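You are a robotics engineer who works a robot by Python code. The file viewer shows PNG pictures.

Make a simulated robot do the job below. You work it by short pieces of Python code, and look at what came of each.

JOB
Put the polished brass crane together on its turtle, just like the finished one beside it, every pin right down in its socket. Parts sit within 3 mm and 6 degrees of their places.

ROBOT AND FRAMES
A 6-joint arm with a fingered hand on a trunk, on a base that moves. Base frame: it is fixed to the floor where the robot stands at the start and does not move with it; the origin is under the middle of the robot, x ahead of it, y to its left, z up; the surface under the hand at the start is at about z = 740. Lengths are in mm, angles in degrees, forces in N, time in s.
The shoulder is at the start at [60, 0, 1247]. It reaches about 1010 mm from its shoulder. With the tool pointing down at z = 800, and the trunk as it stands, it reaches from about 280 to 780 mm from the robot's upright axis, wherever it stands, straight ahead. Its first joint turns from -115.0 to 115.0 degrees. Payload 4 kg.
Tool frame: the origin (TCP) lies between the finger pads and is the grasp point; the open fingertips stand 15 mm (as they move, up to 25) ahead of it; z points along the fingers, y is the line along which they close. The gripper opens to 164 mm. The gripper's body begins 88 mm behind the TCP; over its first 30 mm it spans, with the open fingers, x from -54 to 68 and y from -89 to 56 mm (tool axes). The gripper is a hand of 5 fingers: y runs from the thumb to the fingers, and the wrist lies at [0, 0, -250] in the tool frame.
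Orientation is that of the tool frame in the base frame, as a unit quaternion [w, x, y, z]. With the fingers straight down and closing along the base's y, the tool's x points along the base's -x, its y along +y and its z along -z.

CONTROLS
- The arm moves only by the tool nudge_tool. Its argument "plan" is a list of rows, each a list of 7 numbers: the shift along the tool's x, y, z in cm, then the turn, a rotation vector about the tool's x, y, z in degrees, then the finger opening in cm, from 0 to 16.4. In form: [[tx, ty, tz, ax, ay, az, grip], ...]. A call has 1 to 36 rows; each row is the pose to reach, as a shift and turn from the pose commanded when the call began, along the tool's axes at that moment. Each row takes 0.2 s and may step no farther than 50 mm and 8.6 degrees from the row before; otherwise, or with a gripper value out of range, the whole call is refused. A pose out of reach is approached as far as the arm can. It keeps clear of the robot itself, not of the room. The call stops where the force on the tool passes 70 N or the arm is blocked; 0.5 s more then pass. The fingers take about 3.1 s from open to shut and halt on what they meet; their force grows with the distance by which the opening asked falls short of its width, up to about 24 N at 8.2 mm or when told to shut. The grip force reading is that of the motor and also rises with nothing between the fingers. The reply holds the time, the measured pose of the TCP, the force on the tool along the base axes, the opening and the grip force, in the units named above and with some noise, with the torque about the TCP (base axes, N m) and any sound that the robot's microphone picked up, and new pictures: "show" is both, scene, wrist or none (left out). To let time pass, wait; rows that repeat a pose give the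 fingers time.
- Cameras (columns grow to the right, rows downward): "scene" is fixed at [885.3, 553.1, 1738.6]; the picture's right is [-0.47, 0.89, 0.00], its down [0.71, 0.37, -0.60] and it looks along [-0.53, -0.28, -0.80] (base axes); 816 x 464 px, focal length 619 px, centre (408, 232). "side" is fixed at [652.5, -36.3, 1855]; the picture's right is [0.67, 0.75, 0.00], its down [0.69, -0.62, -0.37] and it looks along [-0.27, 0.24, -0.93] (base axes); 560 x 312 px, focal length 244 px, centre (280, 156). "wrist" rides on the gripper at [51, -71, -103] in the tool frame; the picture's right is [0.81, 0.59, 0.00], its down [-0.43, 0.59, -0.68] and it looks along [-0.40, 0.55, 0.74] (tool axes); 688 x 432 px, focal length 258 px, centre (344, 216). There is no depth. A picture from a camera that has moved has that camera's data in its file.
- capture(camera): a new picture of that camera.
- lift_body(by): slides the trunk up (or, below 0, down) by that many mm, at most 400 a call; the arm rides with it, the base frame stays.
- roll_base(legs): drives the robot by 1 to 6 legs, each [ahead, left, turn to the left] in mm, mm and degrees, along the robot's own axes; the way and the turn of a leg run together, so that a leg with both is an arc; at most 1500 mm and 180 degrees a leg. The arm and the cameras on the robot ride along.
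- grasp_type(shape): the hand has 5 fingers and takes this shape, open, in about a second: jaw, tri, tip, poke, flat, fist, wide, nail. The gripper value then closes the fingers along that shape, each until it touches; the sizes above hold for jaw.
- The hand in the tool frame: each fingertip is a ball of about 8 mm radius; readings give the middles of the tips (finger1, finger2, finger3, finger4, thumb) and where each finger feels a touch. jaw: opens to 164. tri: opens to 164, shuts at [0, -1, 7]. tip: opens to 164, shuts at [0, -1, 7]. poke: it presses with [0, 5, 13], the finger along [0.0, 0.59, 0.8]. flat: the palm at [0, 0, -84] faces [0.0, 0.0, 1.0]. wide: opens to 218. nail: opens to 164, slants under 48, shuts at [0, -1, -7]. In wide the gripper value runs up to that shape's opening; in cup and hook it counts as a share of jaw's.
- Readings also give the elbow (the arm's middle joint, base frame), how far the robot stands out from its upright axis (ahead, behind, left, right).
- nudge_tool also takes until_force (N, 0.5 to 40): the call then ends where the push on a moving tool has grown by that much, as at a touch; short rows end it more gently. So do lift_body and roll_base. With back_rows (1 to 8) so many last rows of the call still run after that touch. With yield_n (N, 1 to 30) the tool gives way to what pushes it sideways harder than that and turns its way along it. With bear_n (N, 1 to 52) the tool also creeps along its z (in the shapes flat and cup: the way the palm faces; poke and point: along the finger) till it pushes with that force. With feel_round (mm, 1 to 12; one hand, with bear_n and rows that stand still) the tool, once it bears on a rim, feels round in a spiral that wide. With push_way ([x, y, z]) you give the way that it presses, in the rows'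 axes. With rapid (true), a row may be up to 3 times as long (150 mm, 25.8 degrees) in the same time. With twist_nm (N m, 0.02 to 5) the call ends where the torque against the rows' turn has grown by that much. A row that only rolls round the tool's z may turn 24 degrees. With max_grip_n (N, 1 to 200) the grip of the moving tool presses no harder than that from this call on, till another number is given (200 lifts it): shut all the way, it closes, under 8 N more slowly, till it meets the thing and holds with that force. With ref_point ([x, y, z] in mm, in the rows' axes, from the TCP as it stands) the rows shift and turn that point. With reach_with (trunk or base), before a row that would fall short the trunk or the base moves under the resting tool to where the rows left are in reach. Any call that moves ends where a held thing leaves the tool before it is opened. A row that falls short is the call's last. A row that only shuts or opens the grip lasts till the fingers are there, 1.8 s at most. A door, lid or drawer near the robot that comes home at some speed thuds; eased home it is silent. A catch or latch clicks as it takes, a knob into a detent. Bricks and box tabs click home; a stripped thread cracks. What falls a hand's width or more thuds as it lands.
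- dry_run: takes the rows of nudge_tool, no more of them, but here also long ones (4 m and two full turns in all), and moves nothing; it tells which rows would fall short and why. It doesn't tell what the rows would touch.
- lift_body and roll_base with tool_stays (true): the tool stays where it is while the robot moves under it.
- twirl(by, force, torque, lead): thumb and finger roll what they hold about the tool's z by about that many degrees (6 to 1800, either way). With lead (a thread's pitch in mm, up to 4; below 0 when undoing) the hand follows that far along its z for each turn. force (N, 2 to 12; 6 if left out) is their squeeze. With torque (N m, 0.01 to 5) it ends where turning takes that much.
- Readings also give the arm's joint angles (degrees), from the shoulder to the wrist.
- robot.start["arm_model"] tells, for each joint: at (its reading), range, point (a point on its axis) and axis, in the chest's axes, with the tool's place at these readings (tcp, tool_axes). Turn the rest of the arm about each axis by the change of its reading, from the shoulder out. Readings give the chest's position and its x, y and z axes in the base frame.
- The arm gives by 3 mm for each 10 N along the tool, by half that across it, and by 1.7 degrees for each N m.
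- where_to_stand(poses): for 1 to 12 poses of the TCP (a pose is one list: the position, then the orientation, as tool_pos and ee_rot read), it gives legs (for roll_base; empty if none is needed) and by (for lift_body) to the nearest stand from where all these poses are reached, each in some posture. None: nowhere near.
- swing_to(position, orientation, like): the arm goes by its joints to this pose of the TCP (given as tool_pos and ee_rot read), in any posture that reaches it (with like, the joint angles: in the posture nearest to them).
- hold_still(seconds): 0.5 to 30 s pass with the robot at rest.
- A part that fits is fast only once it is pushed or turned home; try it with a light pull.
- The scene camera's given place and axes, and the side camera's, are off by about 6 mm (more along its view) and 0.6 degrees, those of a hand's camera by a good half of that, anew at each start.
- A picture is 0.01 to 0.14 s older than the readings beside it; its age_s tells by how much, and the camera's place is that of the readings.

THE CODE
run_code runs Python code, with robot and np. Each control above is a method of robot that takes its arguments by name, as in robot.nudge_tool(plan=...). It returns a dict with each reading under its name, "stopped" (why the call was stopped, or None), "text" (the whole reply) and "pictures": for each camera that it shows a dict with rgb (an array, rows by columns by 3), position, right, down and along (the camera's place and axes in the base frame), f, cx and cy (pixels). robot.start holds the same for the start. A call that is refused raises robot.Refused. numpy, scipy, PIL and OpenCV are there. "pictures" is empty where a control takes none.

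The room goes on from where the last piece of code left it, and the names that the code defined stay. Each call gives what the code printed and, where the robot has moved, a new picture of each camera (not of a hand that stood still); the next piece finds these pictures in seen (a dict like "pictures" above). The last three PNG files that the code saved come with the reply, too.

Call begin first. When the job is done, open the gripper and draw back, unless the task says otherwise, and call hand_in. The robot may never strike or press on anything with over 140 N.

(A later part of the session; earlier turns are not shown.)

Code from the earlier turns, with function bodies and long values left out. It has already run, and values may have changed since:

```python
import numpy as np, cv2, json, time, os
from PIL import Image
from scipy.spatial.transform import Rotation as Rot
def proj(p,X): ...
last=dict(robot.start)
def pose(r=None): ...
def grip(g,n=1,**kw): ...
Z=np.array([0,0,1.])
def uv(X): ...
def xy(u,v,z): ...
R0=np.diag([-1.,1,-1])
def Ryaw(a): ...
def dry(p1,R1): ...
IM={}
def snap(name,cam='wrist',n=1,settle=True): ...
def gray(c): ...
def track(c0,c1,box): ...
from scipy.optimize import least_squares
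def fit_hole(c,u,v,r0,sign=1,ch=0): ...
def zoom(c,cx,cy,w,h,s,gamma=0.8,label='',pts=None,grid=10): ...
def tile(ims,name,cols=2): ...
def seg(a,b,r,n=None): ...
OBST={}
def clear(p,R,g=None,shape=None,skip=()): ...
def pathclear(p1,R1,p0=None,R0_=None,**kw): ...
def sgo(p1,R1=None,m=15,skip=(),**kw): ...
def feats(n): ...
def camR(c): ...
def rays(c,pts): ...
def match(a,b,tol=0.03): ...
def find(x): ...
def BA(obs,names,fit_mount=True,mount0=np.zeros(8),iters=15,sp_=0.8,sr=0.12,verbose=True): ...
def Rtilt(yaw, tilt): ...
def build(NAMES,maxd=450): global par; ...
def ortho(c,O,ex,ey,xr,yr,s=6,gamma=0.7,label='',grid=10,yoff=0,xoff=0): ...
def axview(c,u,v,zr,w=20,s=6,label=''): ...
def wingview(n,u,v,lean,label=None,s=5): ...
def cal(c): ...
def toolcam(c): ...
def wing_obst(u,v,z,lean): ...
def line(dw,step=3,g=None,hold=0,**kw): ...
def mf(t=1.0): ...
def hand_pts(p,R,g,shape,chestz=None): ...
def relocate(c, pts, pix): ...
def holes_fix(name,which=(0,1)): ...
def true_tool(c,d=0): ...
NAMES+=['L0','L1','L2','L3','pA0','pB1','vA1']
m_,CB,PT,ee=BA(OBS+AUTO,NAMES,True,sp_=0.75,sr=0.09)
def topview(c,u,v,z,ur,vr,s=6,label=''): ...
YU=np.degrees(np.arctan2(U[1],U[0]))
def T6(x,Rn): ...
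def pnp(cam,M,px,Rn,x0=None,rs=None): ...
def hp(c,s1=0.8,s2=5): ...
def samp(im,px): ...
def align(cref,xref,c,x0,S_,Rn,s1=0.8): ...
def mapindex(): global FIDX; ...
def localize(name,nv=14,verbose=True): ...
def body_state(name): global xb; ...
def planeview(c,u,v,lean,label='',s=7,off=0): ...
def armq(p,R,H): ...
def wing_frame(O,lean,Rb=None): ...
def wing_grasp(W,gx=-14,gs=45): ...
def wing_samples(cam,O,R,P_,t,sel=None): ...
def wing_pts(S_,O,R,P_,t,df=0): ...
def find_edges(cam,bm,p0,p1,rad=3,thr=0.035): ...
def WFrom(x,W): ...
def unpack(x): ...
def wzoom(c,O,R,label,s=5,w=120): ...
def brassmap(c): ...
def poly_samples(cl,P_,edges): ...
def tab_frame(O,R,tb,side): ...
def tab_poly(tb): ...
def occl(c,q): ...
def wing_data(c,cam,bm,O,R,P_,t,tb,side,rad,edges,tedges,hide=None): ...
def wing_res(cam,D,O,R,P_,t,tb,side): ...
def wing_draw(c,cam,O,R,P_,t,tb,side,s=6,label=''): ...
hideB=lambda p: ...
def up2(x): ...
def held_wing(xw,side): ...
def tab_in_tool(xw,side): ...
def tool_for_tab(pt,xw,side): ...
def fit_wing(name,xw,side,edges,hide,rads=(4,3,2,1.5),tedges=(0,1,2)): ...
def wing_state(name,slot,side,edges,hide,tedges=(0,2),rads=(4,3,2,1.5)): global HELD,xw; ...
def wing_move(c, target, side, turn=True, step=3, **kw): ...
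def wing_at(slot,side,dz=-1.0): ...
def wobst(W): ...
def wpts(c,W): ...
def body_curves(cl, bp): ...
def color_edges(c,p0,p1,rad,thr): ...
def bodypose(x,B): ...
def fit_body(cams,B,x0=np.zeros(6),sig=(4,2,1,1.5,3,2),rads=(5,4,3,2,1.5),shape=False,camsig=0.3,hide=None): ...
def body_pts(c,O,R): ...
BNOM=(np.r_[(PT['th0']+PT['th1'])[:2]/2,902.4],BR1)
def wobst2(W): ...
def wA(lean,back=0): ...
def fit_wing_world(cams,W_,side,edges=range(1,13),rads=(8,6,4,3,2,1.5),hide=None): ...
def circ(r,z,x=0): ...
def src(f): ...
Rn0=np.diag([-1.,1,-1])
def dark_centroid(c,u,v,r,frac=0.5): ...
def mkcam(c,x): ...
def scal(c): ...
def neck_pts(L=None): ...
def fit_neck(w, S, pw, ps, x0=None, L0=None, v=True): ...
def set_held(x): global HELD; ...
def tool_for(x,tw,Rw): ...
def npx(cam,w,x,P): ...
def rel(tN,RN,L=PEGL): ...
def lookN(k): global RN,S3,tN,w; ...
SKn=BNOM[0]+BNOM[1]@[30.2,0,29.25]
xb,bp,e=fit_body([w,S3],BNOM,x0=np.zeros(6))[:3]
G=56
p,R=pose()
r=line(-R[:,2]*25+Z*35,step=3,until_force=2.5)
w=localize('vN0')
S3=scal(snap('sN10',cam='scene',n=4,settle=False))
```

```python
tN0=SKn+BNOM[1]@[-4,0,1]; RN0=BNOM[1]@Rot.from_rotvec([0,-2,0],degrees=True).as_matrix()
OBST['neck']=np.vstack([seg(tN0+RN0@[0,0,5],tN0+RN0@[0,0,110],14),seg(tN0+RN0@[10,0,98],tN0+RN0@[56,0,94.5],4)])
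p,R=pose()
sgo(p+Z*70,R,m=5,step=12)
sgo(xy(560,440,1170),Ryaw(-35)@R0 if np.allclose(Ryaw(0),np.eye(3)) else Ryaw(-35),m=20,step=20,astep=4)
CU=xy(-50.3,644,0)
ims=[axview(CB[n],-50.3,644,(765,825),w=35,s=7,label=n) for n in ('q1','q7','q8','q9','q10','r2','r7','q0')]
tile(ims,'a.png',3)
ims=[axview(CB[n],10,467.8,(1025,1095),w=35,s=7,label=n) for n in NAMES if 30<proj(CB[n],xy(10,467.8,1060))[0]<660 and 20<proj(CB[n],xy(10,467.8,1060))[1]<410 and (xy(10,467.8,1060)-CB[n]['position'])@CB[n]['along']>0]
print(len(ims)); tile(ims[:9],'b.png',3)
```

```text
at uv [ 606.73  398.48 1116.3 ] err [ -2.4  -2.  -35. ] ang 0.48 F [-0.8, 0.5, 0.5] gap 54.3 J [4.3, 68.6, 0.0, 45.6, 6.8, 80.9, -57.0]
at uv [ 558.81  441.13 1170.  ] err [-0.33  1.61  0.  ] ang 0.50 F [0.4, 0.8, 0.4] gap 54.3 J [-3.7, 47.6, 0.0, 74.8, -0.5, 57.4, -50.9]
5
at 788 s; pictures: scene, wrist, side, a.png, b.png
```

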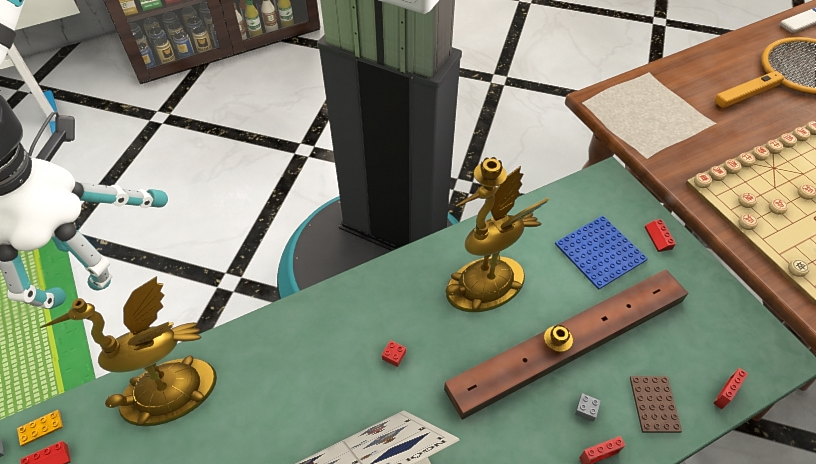

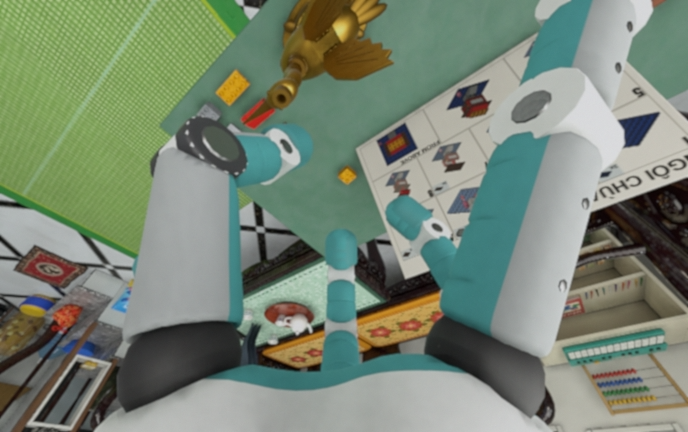

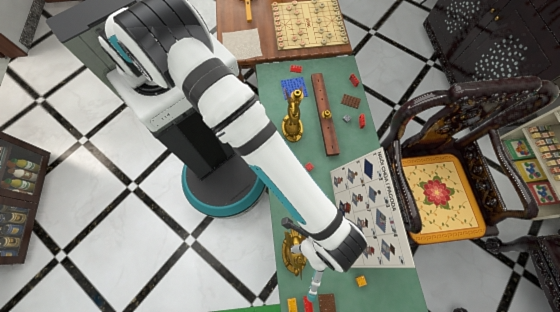

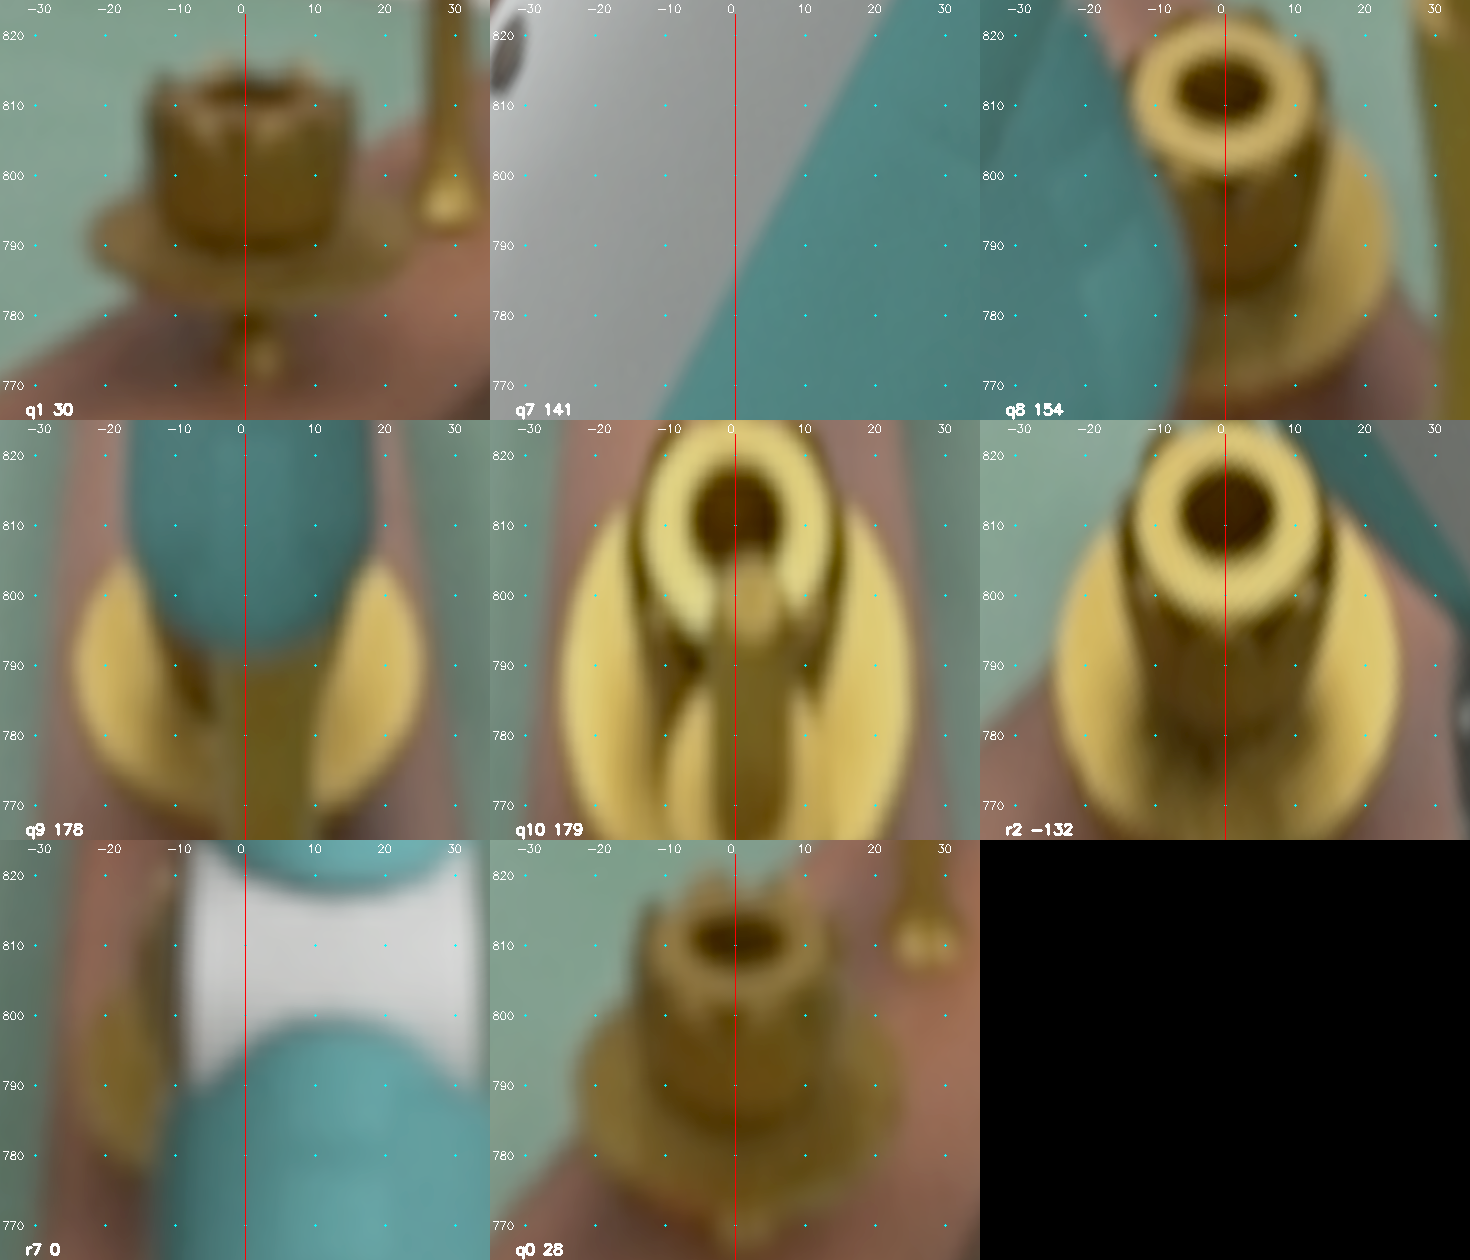

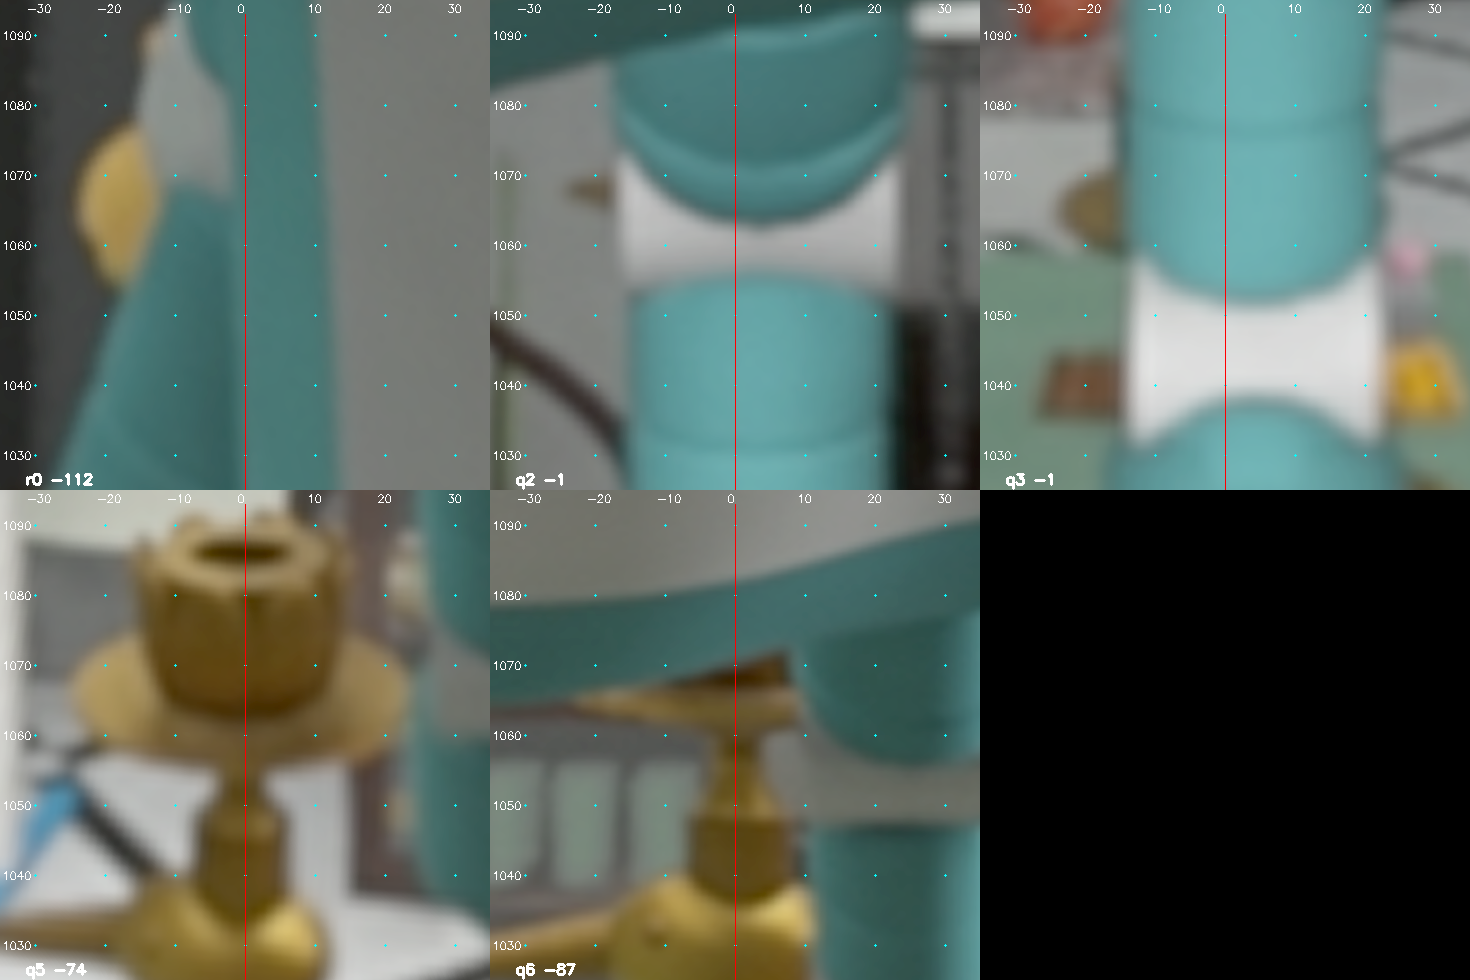

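```python
Rg=pose()[1]; print(Rot.from_matrix(Rg@R0.T).as_rotvec(degrees=True))
Rg=Rot.from_rotvec([0,0,YU],degrees=True).as_matrix()@R0
print(clear(xy(-50.3,644,810),Rg,g=50),dry(xy(-50.3,644,810),Rg))
way=[xy(400,520,1150),xy(260,580,1140),xy(60,660,1130),xy(-50,655,1100),xy(-50.3,644,880)]
p0,R0_=pose()
for q in way:
    c=pathclear(q,Rg,p0,R0_); print(uv(q),min(c,key=c.get),min(c.values())); p0,R0_=q,Rg
```

```text
[ -0.47  -0.12 -35.17]
{'ref': 49, 'card': 166, 'cup': 0, 'rack': 23, 'leg0': 535, 'turtle': 492, 'leg1': 528, 'body': 455, 'wN': 500, 'wF': 479, 'neck': 562, 'table': 53} every row is in reach
fingertips at the last pose, as now bent (base frame): [[217.0, 595.0, 820.0], [330.0, 595.0, 803.0], [364.0, 571.0, 803.0], [401.0, 466.0, 819.0], [310.0, 530.0, 803.0]]
[ 400.  520. 1150.] neck 102
[ 260.  580. 1140.] ref 140
[  60.  660. 1130.] ref 107
[ -50.  655. 1100.] ref 121
[-50.3 644.  880. ] ref 38
at 788 s; pictures: scene, wrist, side
```

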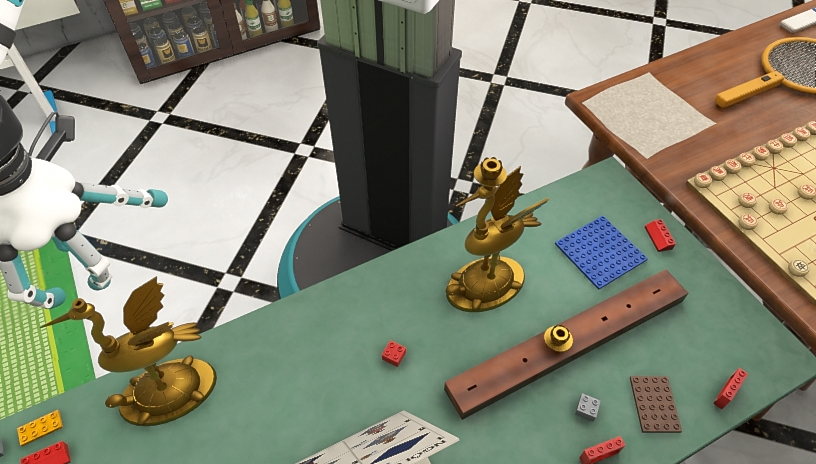

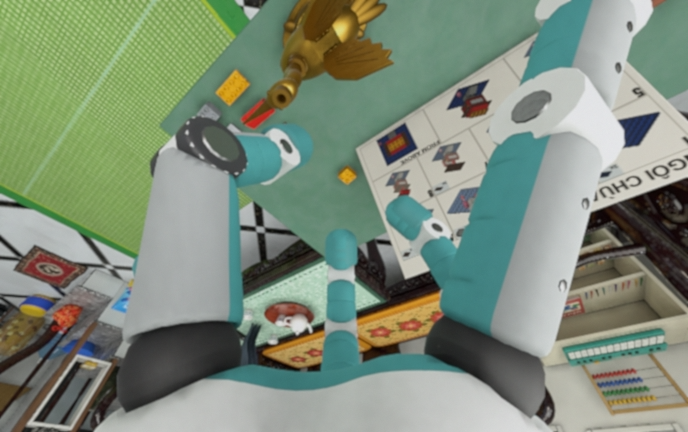

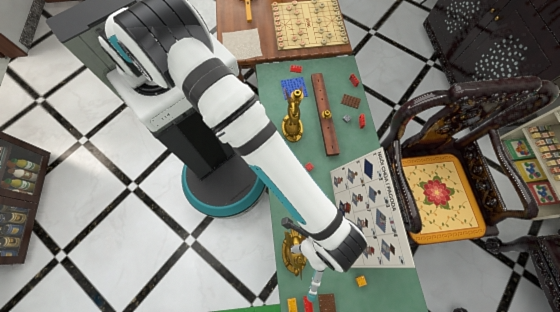

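```python
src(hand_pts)
snap('vN1',n=2); s10=snap('sN11',cam='scene',n=5,settle=False)
for q in way:
    r=sgo(q,Rg,m=25,step=30 if q[2]>900 else 20)
    if r['stopped']: break
print(last['elbow'])
snap('gK0',n=2)
def forearm_clear():
    p,R=pose(); W_=p-R[:,2]*250; E=np.array(last['elbow']); A=np.linspace(W_,E,30); B=OBST['ref']
    return (np.linalg.norm(A[:,None]-B[None,:,:3],axis=2)-B[None,:,3]).min()
print(forearm_clear())
tile([zoom('gK0',344,165,120,120,7)],'a.png',1)
```

```text
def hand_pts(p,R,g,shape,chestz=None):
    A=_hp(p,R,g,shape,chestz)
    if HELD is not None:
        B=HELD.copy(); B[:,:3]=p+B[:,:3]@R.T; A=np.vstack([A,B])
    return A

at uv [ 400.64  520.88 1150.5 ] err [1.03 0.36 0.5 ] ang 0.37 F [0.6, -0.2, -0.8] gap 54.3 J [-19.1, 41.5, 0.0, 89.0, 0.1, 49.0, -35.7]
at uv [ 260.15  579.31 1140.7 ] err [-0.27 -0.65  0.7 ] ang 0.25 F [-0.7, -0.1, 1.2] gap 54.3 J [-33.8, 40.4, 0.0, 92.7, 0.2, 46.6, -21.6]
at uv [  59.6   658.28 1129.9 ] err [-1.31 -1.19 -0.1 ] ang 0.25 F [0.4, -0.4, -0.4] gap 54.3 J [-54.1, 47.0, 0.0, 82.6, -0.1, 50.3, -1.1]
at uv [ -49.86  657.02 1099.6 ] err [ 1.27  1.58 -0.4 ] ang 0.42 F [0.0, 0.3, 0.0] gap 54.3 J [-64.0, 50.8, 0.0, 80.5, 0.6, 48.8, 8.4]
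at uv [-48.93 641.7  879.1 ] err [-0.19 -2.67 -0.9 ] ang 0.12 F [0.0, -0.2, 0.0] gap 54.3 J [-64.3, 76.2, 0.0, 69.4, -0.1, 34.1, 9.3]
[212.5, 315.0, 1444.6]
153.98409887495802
at 800 s; pictures: scene, wrist, side, a.png
```

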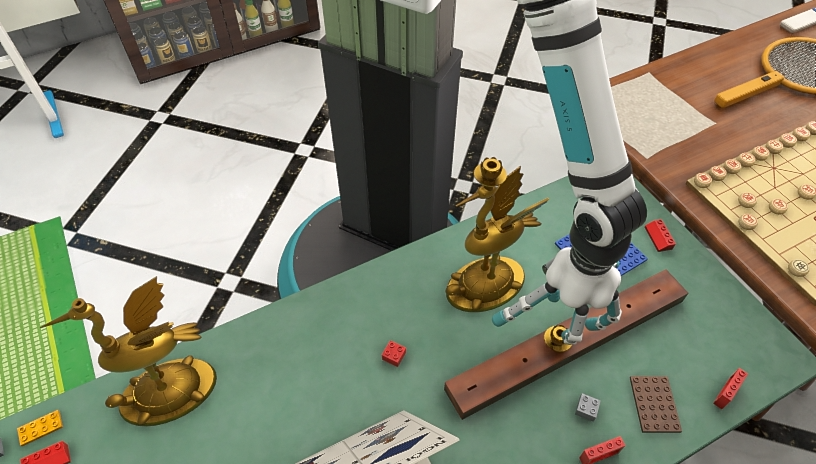

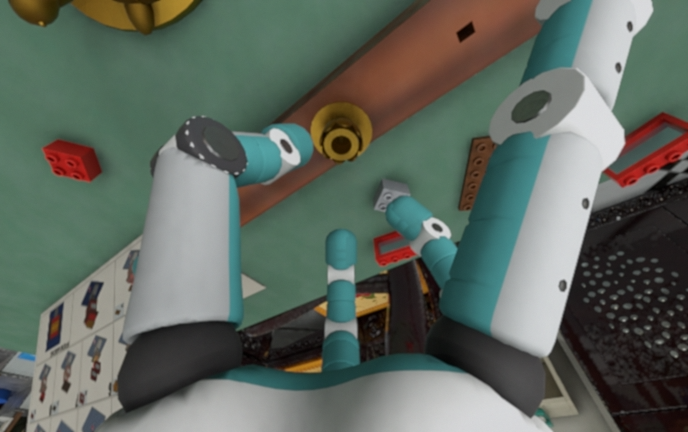

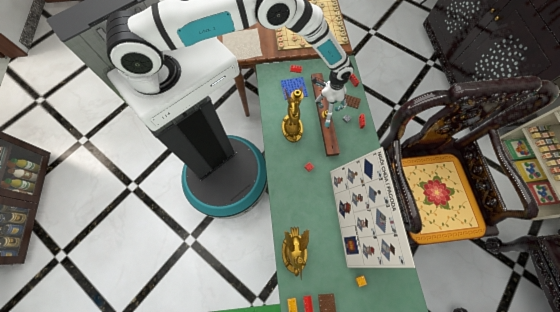

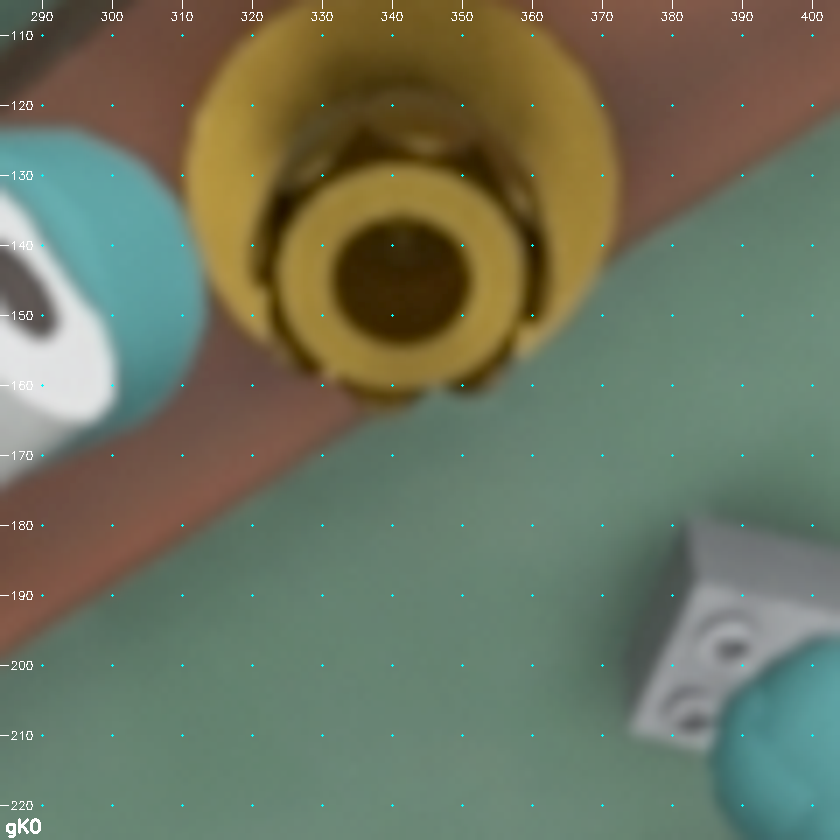

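```python
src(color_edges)
aa=np.linspace(0,2*np.pi,60,endpoint=False)
def ring(r,z): return np.c_[r*np.cos(aa),r*np.sin(aa),np.full(len(aa),z)]
def ring_edges(c,O,R,r,z,rad,mask=None,thr=10):
    A=ring(r,z); B=ring(r+0.5,z)
    p0=proj(c,O+A@R.T); tg=np.roll(p0,-1,0)-np.roll(p0,1,0); n=np.c_[tg[:,1],-tg[:,0]]; n/=np.linalg.norm(n,axis=1)[:,None]
    n*=np.sign(((p0-p0.mean(0))*n).sum(1))[:,None]
    q,n2,ok=color_edges(c,p0,p0+n,rad,thr)
    if mask is not None: ok&=mask(A,p0)
    return q,n2,ok
def dishmask(c,O,R,KP):
    top=proj(c,O+ring(16.5,KP[3]+1)@R.T); bot=proj(c,O+ring(14,KP[1])@R.T); hull=cv2.convexHull(np.vstack([top,bot]).astype(np.float32))
    return lambda A,p0: np.array([cv2.pointPolygonTest(hull,(float(a),float(b)),True)<-1 for a,b in p0])
KP=np.array([24.6,17.5,13.3,39.5,7.3])
cams=[cal(IM[n]) for n in ('gK0','gA3','gB3','gB')]+[CB[n] for n in ('r2','r3','r4','q0')]+[scal(s10)]
y=np.r_[xy(-50.3,644,772)[:2],KP,np.zeros(3*len(cams))]
for rad in (3,2,1.5,1.5):
    D=[]
    for i,c in enumerate(cams):
        O=np.r_[y[:2],772]-y[7+3*i:10+3*i]; K=y[2:7]
        D.append([ring_edges(c,O,np.eye(3),K[0],K[1],rad,dishmask(c,O,np.eye(3),K)),ring_edges(c,O,np.eye(3),K[2],K[3],rad),ring_edges(c,O,np.eye(3),K[4],K[3],rad)])
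    def f(y):
        r=[];K=y[2:7]
        for i,c in enumerate(cams):
            O=np.r_[y[:2],772]-y[7+3*i:10+3*i]
            for (q,n,ok),(rr,zz) in zip(D[i],((K[0],K[1]),(K[2],K[3]),(K[4],K[3]))):
                e=((proj(c,O+ring(rr,zz))-q)*n).sum(1)[ok]/0.3; r.append(np.sign(e)*np.sqrt(2*np.log1p(e**2/2)))
        return np.concatenate(r+[y[7:]/0.6])
    s=least_squares(f,y); y=s.x
KO=np.r_[y[:2],772]; KP=y[2:7]; print(uv(KO),KP,y[7:].reshape(-1,3),np.median(np.abs(s.fun))*0.3)
def cup_pts(): return np.vstack([ring(KP[0],KP[1]),ring(KP[2],KP[3])[::2],ring(KP[4],KP[3])[::3]])
ims=[]
for i,c in enumerate(cams):
    pp=proj(c,KO-y[7+3*i:10+3*i]+cup_pts()); m=pp.mean(0); ims.append(zoom(c,m[0],m[1],80,80,6,pts=pp,grid=0))
tile(ims,'a.png',3)
```

```text
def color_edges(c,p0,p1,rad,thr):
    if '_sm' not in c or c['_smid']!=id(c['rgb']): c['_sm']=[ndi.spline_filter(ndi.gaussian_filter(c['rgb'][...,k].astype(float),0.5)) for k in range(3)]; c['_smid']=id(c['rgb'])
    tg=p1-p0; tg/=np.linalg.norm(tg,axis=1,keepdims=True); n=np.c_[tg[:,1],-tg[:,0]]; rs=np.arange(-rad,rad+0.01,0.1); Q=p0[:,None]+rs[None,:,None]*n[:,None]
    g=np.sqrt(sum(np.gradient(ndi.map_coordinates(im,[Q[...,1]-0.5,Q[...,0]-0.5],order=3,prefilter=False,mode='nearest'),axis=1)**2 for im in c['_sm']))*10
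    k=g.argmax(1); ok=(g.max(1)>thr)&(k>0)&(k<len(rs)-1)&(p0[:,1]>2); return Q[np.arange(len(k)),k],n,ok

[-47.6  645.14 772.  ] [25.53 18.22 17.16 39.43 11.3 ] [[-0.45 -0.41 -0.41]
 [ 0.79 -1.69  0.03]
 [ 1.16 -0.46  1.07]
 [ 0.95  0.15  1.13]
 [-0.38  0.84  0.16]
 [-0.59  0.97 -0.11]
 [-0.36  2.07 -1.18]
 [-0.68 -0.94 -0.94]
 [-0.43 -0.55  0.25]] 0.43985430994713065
at 800 s; pictures: a.png
```

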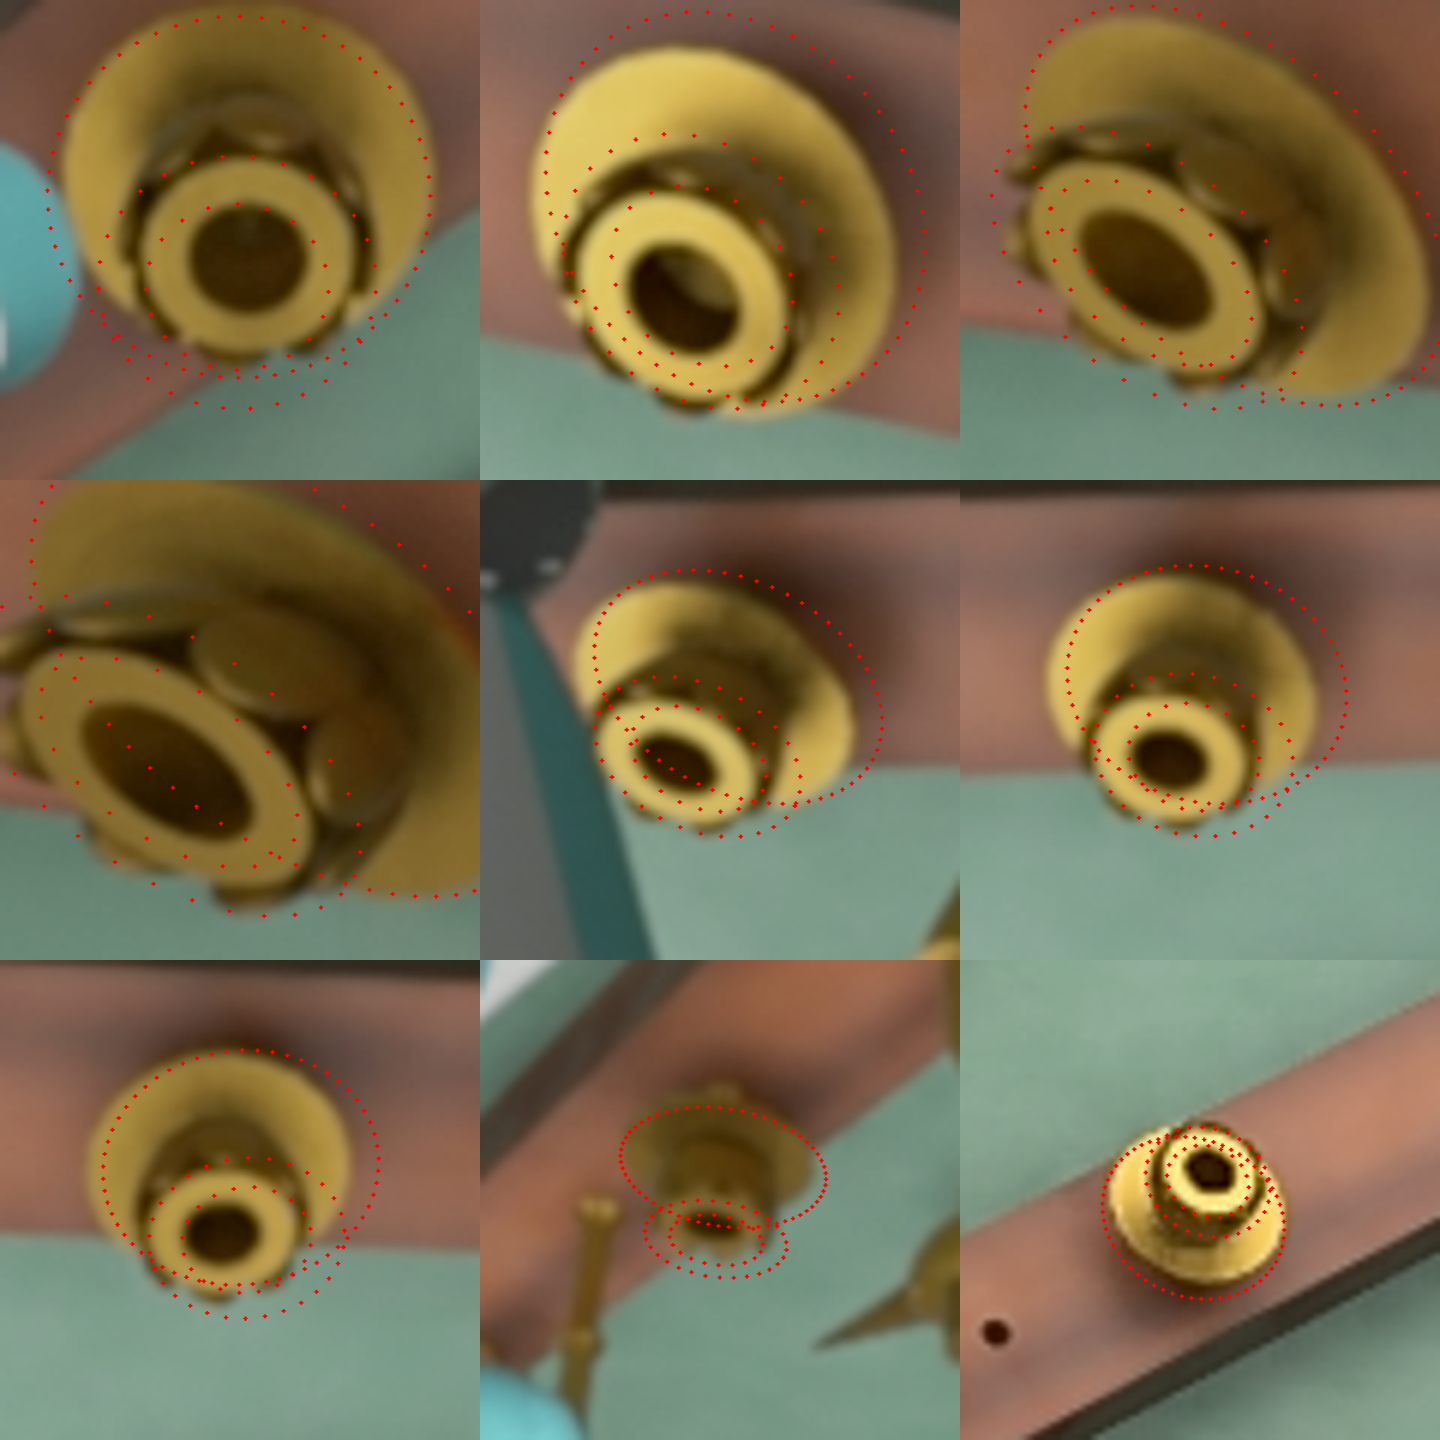

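```python
def ring_edges(c,O,R,r,z,rad,mask=None,thr=10):
    A=ring(r,z); p0=proj(c,O+A@R.T); tg=np.roll(p0,-1,0)-np.roll(p0,1,0)
    q,n2,ok=color_edges(c,p0,p0+tg,rad,thr)
    if mask is not None: ok&=mask(A,p0)
    return q,n2,ok
KP=np.array([24.6,17.5,13.0,39.5,7.2])
y=np.r_[xy(-50.3,644,772)[:2],KP,np.zeros(3*len(cams))]
for rad in (3,2,1.5,1.5):
    D=[]
    for i,c in enumerate(cams):
        O=np.r_[y[:2],772]-y[7+3*i:10+3*i]; K=y[2:7]
        D.append([ring_edges(c,O,np.eye(3),K[0],K[1],rad,dishmask(c,O,np.eye(3),K)),ring_edges(c,O,np.eye(3),K[2],K[3],rad),ring_edges(c,O,np.eye(3),K[4],K[3],rad)])
    s=least_squares(f,y); y=s.x
KO=np.r_[y[:2],772]; KP=y[2:7]; print(uv(KO),KP,y[7:].reshape(-1,3),np.median(np.abs(s.fun))*0.3)
ims=[]
for i,c in enumerate(cams):
    pp=proj(c,KO-y[7+3*i:10+3*i]+cup_pts()); m=pp.mean(0); ims.append(zoom(c,m[0],m[1],80,80,6,pts=pp,grid=0))
tile(ims,'a.png',3)
```

```text
[-50.15 644.12 772.  ] [24.06 20.68 12.75 39.88  7.17] [[ 1.27  0.23 -0.32]
 [ 0.9  -0.16 -1.75]
 [-0.73  0.6   0.7 ]
 [-1.1   0.29  0.15]
 [-0.38 -0.51 -0.51]
 [-0.01 -0.95 -0.33]
 [ 0.08 -0.2   0.41]
 [ 0.19  0.36  1.51]
 [-0.24  0.35  0.13]] 0.11792359549124484
at 800 s; pictures: a.png
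```

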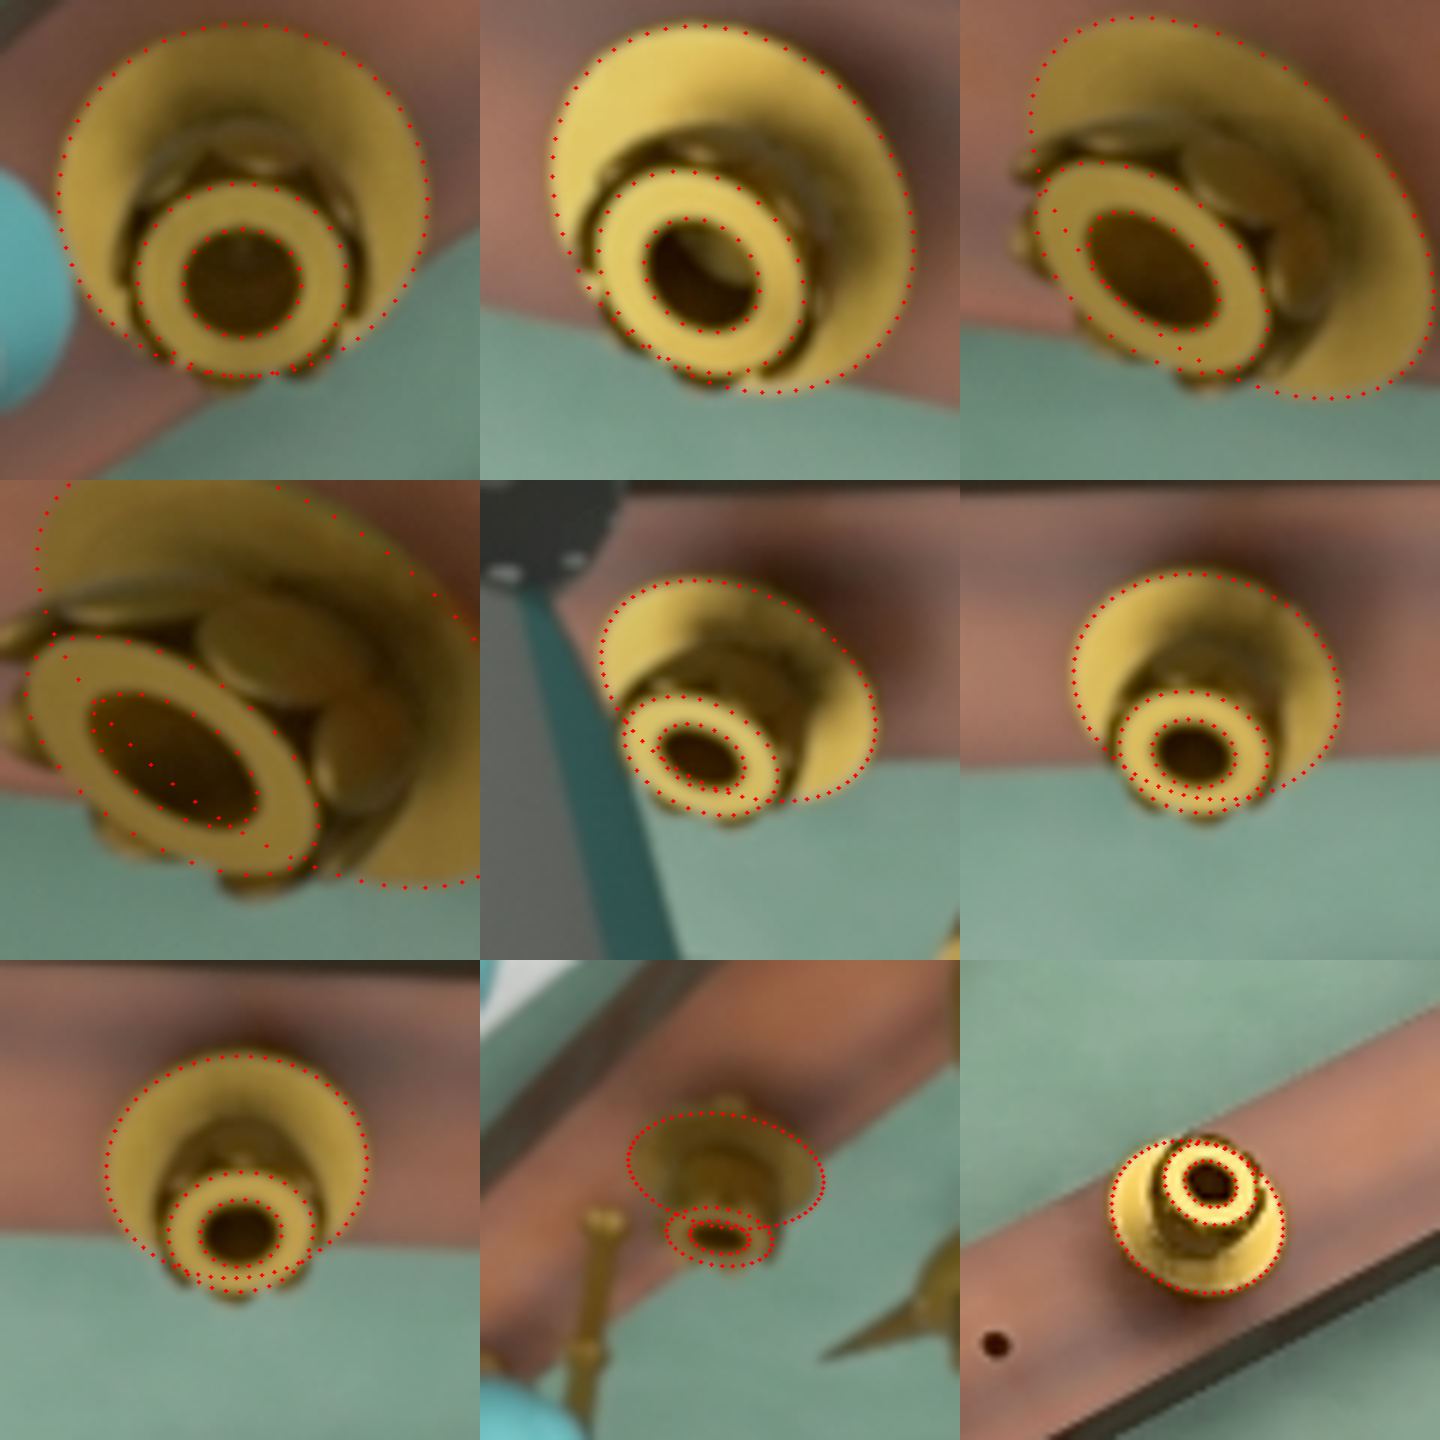

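```python
def brass(c,P):
    P=np.clip(np.round(P-0.5).astype(int),0,[c['rgb'].shape[1]-1,c['rgb'].shape[0]-1]); a=c['rgb'][P[:,1],P[:,0]].astype(float)
    return (a[:,0]>a[:,2]*1.45+3)&(a[:,1]>0.66*a[:,0])&(a[:,1]<1.03*a[:,0])
def fingerpx(c,P):
    P=np.clip(np.round(P-0.5).astype(int),0,[c['rgb'].shape[1]-1,c['rgb'].shape[0]-1]); a=c['rgb'][P[:,1],P[:,0]].astype(float)
    return (a[:,2]>a[:,0]*1.15)&(a[:,2]>0.9*a[:,1])
def fit_cup(cams,O0,R0_,rs=5,rads=(4,3,2,1.5,1.5),v=True,camsig=0.3):
    y=np.zeros(5+3*(len(cams)-1))
    def P(y): 
        R=R0_@Rot.from_rotvec([y[3],y[4],0],degrees=True).as_matrix(); return O0+y[:3]+R0_@[0,0,30]-R@[0,0,30],R
    def sh(y,i): return y[2+3*i:5+3*i] if i else np.zeros(3)
    rz=((KP[0],KP[1]),(KP[2],KP[3]),(KP[4],KP[3]))
    for rad in rads:
        O,R=P(y); D=[]
        for i,c in enumerate(cams):
            Oi=O-sh(y,i); dm=dishmask(c,Oi,R,KP); d=[]
            for j,(rr,zz) in enumerate(rz):
                q,n,ok=ring_edges(c,Oi,R,rr,zz,rad,dm if j==0 else None)
                ok&=~(fingerpx(c,q+2*n)|fingerpx(c,q-2*n))
                ok&=brass(c,proj(c,Oi+ring(rr+(1.5 if j==2 else -1.5),zz)@R.T))
                d.append((q,n,ok))
            D.append(d)
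        def f(y):
            O,R=P(y); r=[]
            for i,c in enumerate(cams):
                for (q,n,ok),(rr,zz) in zip(D[i],rz):
                    e=((proj(c,O-sh(y,i)+ring(rr,zz)@R.T)-q)*n).sum(1)[ok]/0.25; r.append(np.sign(e)*np.sqrt(2*np.log1p(e**2/2)))
            return np.concatenate(r+[y[3:5]/rs,y[5:]/camsig])
        s=least_squares(f,y); y=s.x
    if v: print('cup y',y,'n',[int(d[2].sum()) for d in D[0]],'med',np.median(np.abs(s.fun))*0.25,'sd',np.sqrt(np.diag(np.linalg.inv(s.jac.T@s.jac)))[:5])
    return P(y)
G=44; grip(G,1)
sgo(np.r_[KO[:2],838],Rg,m=2,step=8,fix=True)
snap('gK1',n=2); c=cal(IM['gK1']); O,Rk=fit_cup([c],KO,np.eye(3),rs=1)
pt,Rt=true_tool(c); print('cup in tool',Rt.T@(O-pt))
tile([zoom(c,344,175,130,130,6,pts=proj(c,O+cup_pts()@Rk.T))],'a.png',1)
```

```text
at uv [-49.11 643.89 836.5 ] err [ 0.71 -0.78 -1.5 ] ang 0.42 F [0.4, 0.2, 0.1] gap 43.1 J [-64.1, 83.0, 0.0, 62.6, 0.5, 34.5, 8.6]
cup y [-0.44 -0.6   1.15  0.09 -1.15] n [23, 52, 60] med 0.18203812720236837 sd [0.11 0.06 0.2  0.16 0.2 ]
cup in tool [-0.01  0.58 64.24]
at 805 s; pictures: scene, wrist, side, a.png
```

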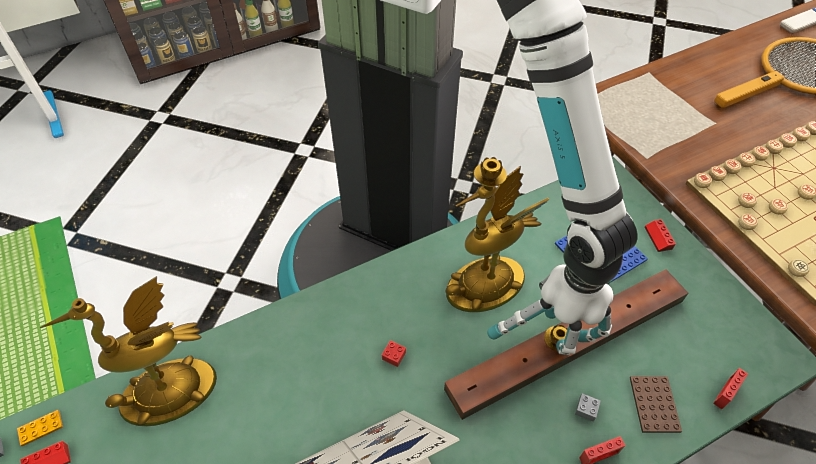

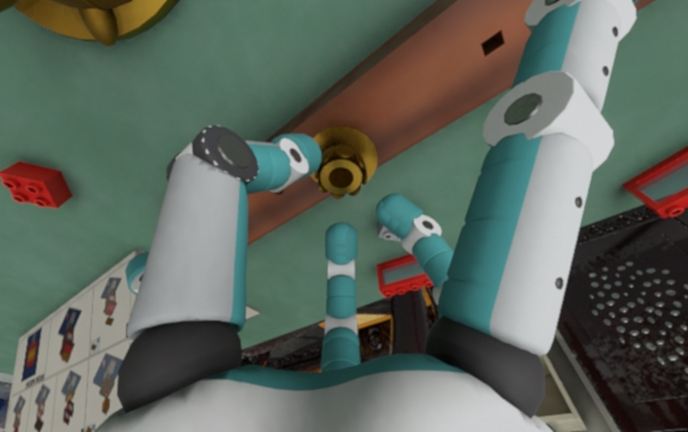

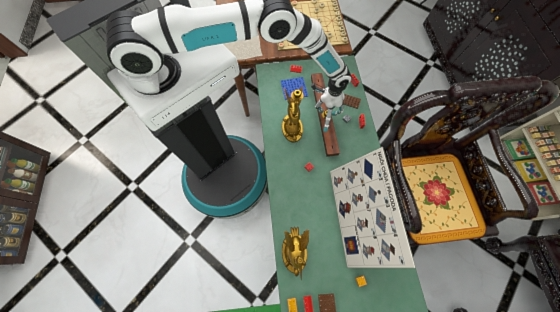

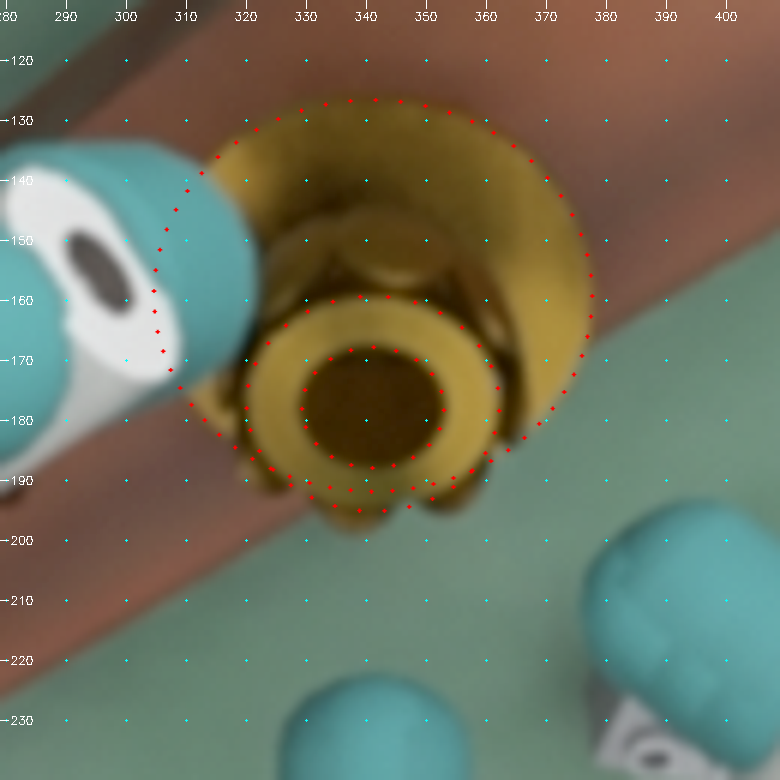

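```python
r=line([0,0,-25.2],step=2,until_force=2.0); print(pose()[0],r['force'],r.get('touch'),forearm_clear())
snap('gK2',n=2); tc=toolcam(IM['gK2']); Ot,Rt_=fit_cup([tc],np.array([0,0.6,39.]),Rn0,rs=2); print(Ot)
F0=mf(1.0); print(F0)
tile([zoom(tc,344,195,130,130,6,pts=proj(tc,Ot+cup_pts()@Rt_.T))],'a.png',1)
```

```text
[328.9 557.5 811.8] [-0.3, 0.0, -0.2] None 113.30461481102577
cup y [ 0.77 -1.27  0.8   0.22 -0.42] n [23, 59, 60] med 0.26363484604319587 sd [0.07 0.11 0.14 0.18 0.13]
[ 0.55 -0.55 39.79]
[ 0.05 -0.09  0.02]
at 809 s; pictures: scene, wrist, side, a.png
```

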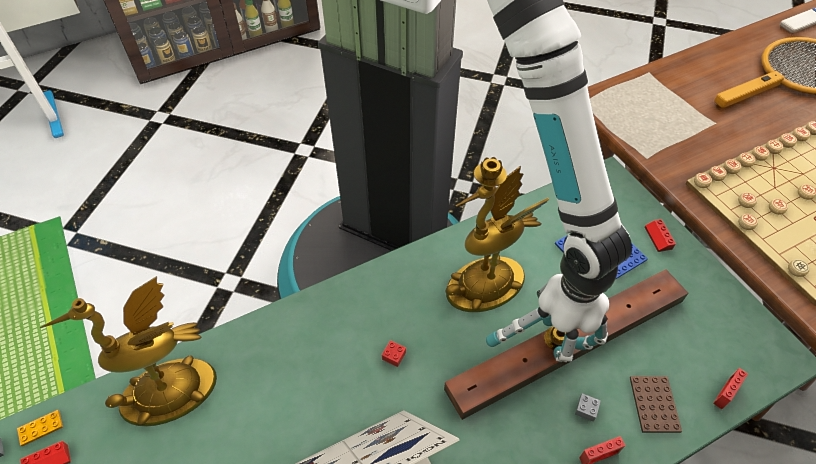

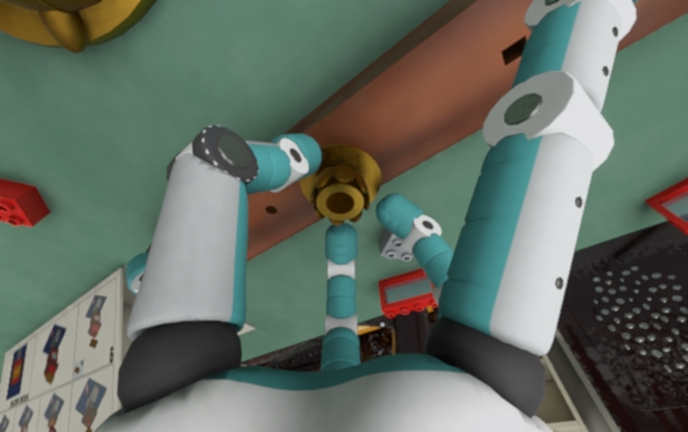

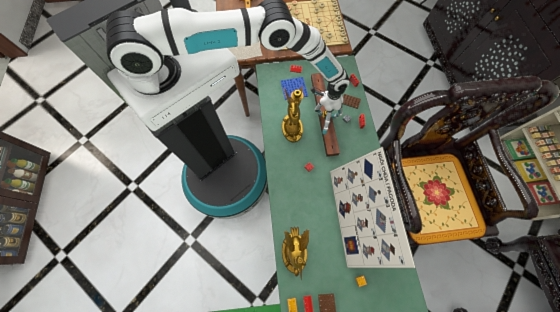

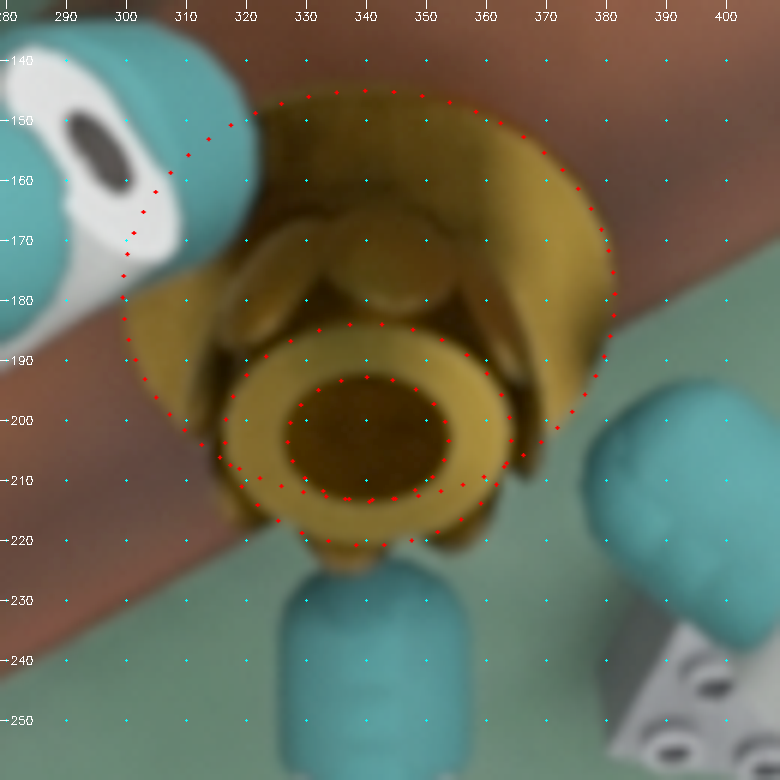

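```python
r=line([0,0,-2],step=1,until_force=2.0); print(pose()[0],r['force'],r.get('touch'))
r=grip(33,1); print(r['finger_gap'],r.get('touch'),r['force'])
G=0; r=grip(0,2,max_grip_n=12); print(r['finger_gap'],r['grasp_force'],r['fingertips'],r.get('touch'),r['force'],r['stopped'])
print(mf(1.0))
snap('gK3',n=2); tc=toolcam(IM['gK3']); Ot,Rt_=fit_cup([tc],np.array([0.5,-0.5,38.]),Rn0,rs=3); print(Ot)
tile([zoom(tc,344,195,130,130,6,pts=proj(tc,Ot+cup_pts()@Rt_.T))],'a.png',1)
```

```text
[327.8 556.2 807.8] [0.4, -0.7, 0.2] None
33.3 [None, [10.2, 14.3, 5.0], [-9.3, 12.8, 4.9], None, [0.0, -14.9, 5.3]] [-0.1, 0.1, -0.6]
32.9 11.9 [[94.0, -29.9, 3.4], [13.2, 17.6, 5.7], [-12.3, 18.1, 4.9], [-93.0, -29.9, 3.1], [-0.1, -21.2, 4.8]] [None, [9.0, 12.9, 5.0], [-8.9, 12.5, 3.6], None, [0.1, -15.9, 5.5]] [0.2, 0.6, 0.2] None
[-0.22  0.38  0.2 ]
cup y [-0.19  1.01 -0.54 -0.66 -0.84] n [16, 54, 60] med 0.2584911626192631 sd [0.07 0.12 0.15 0.23 0.14]
[-0.13  0.16 37.45]
at 814 s; pictures: scene, wrist, side, a.png
```

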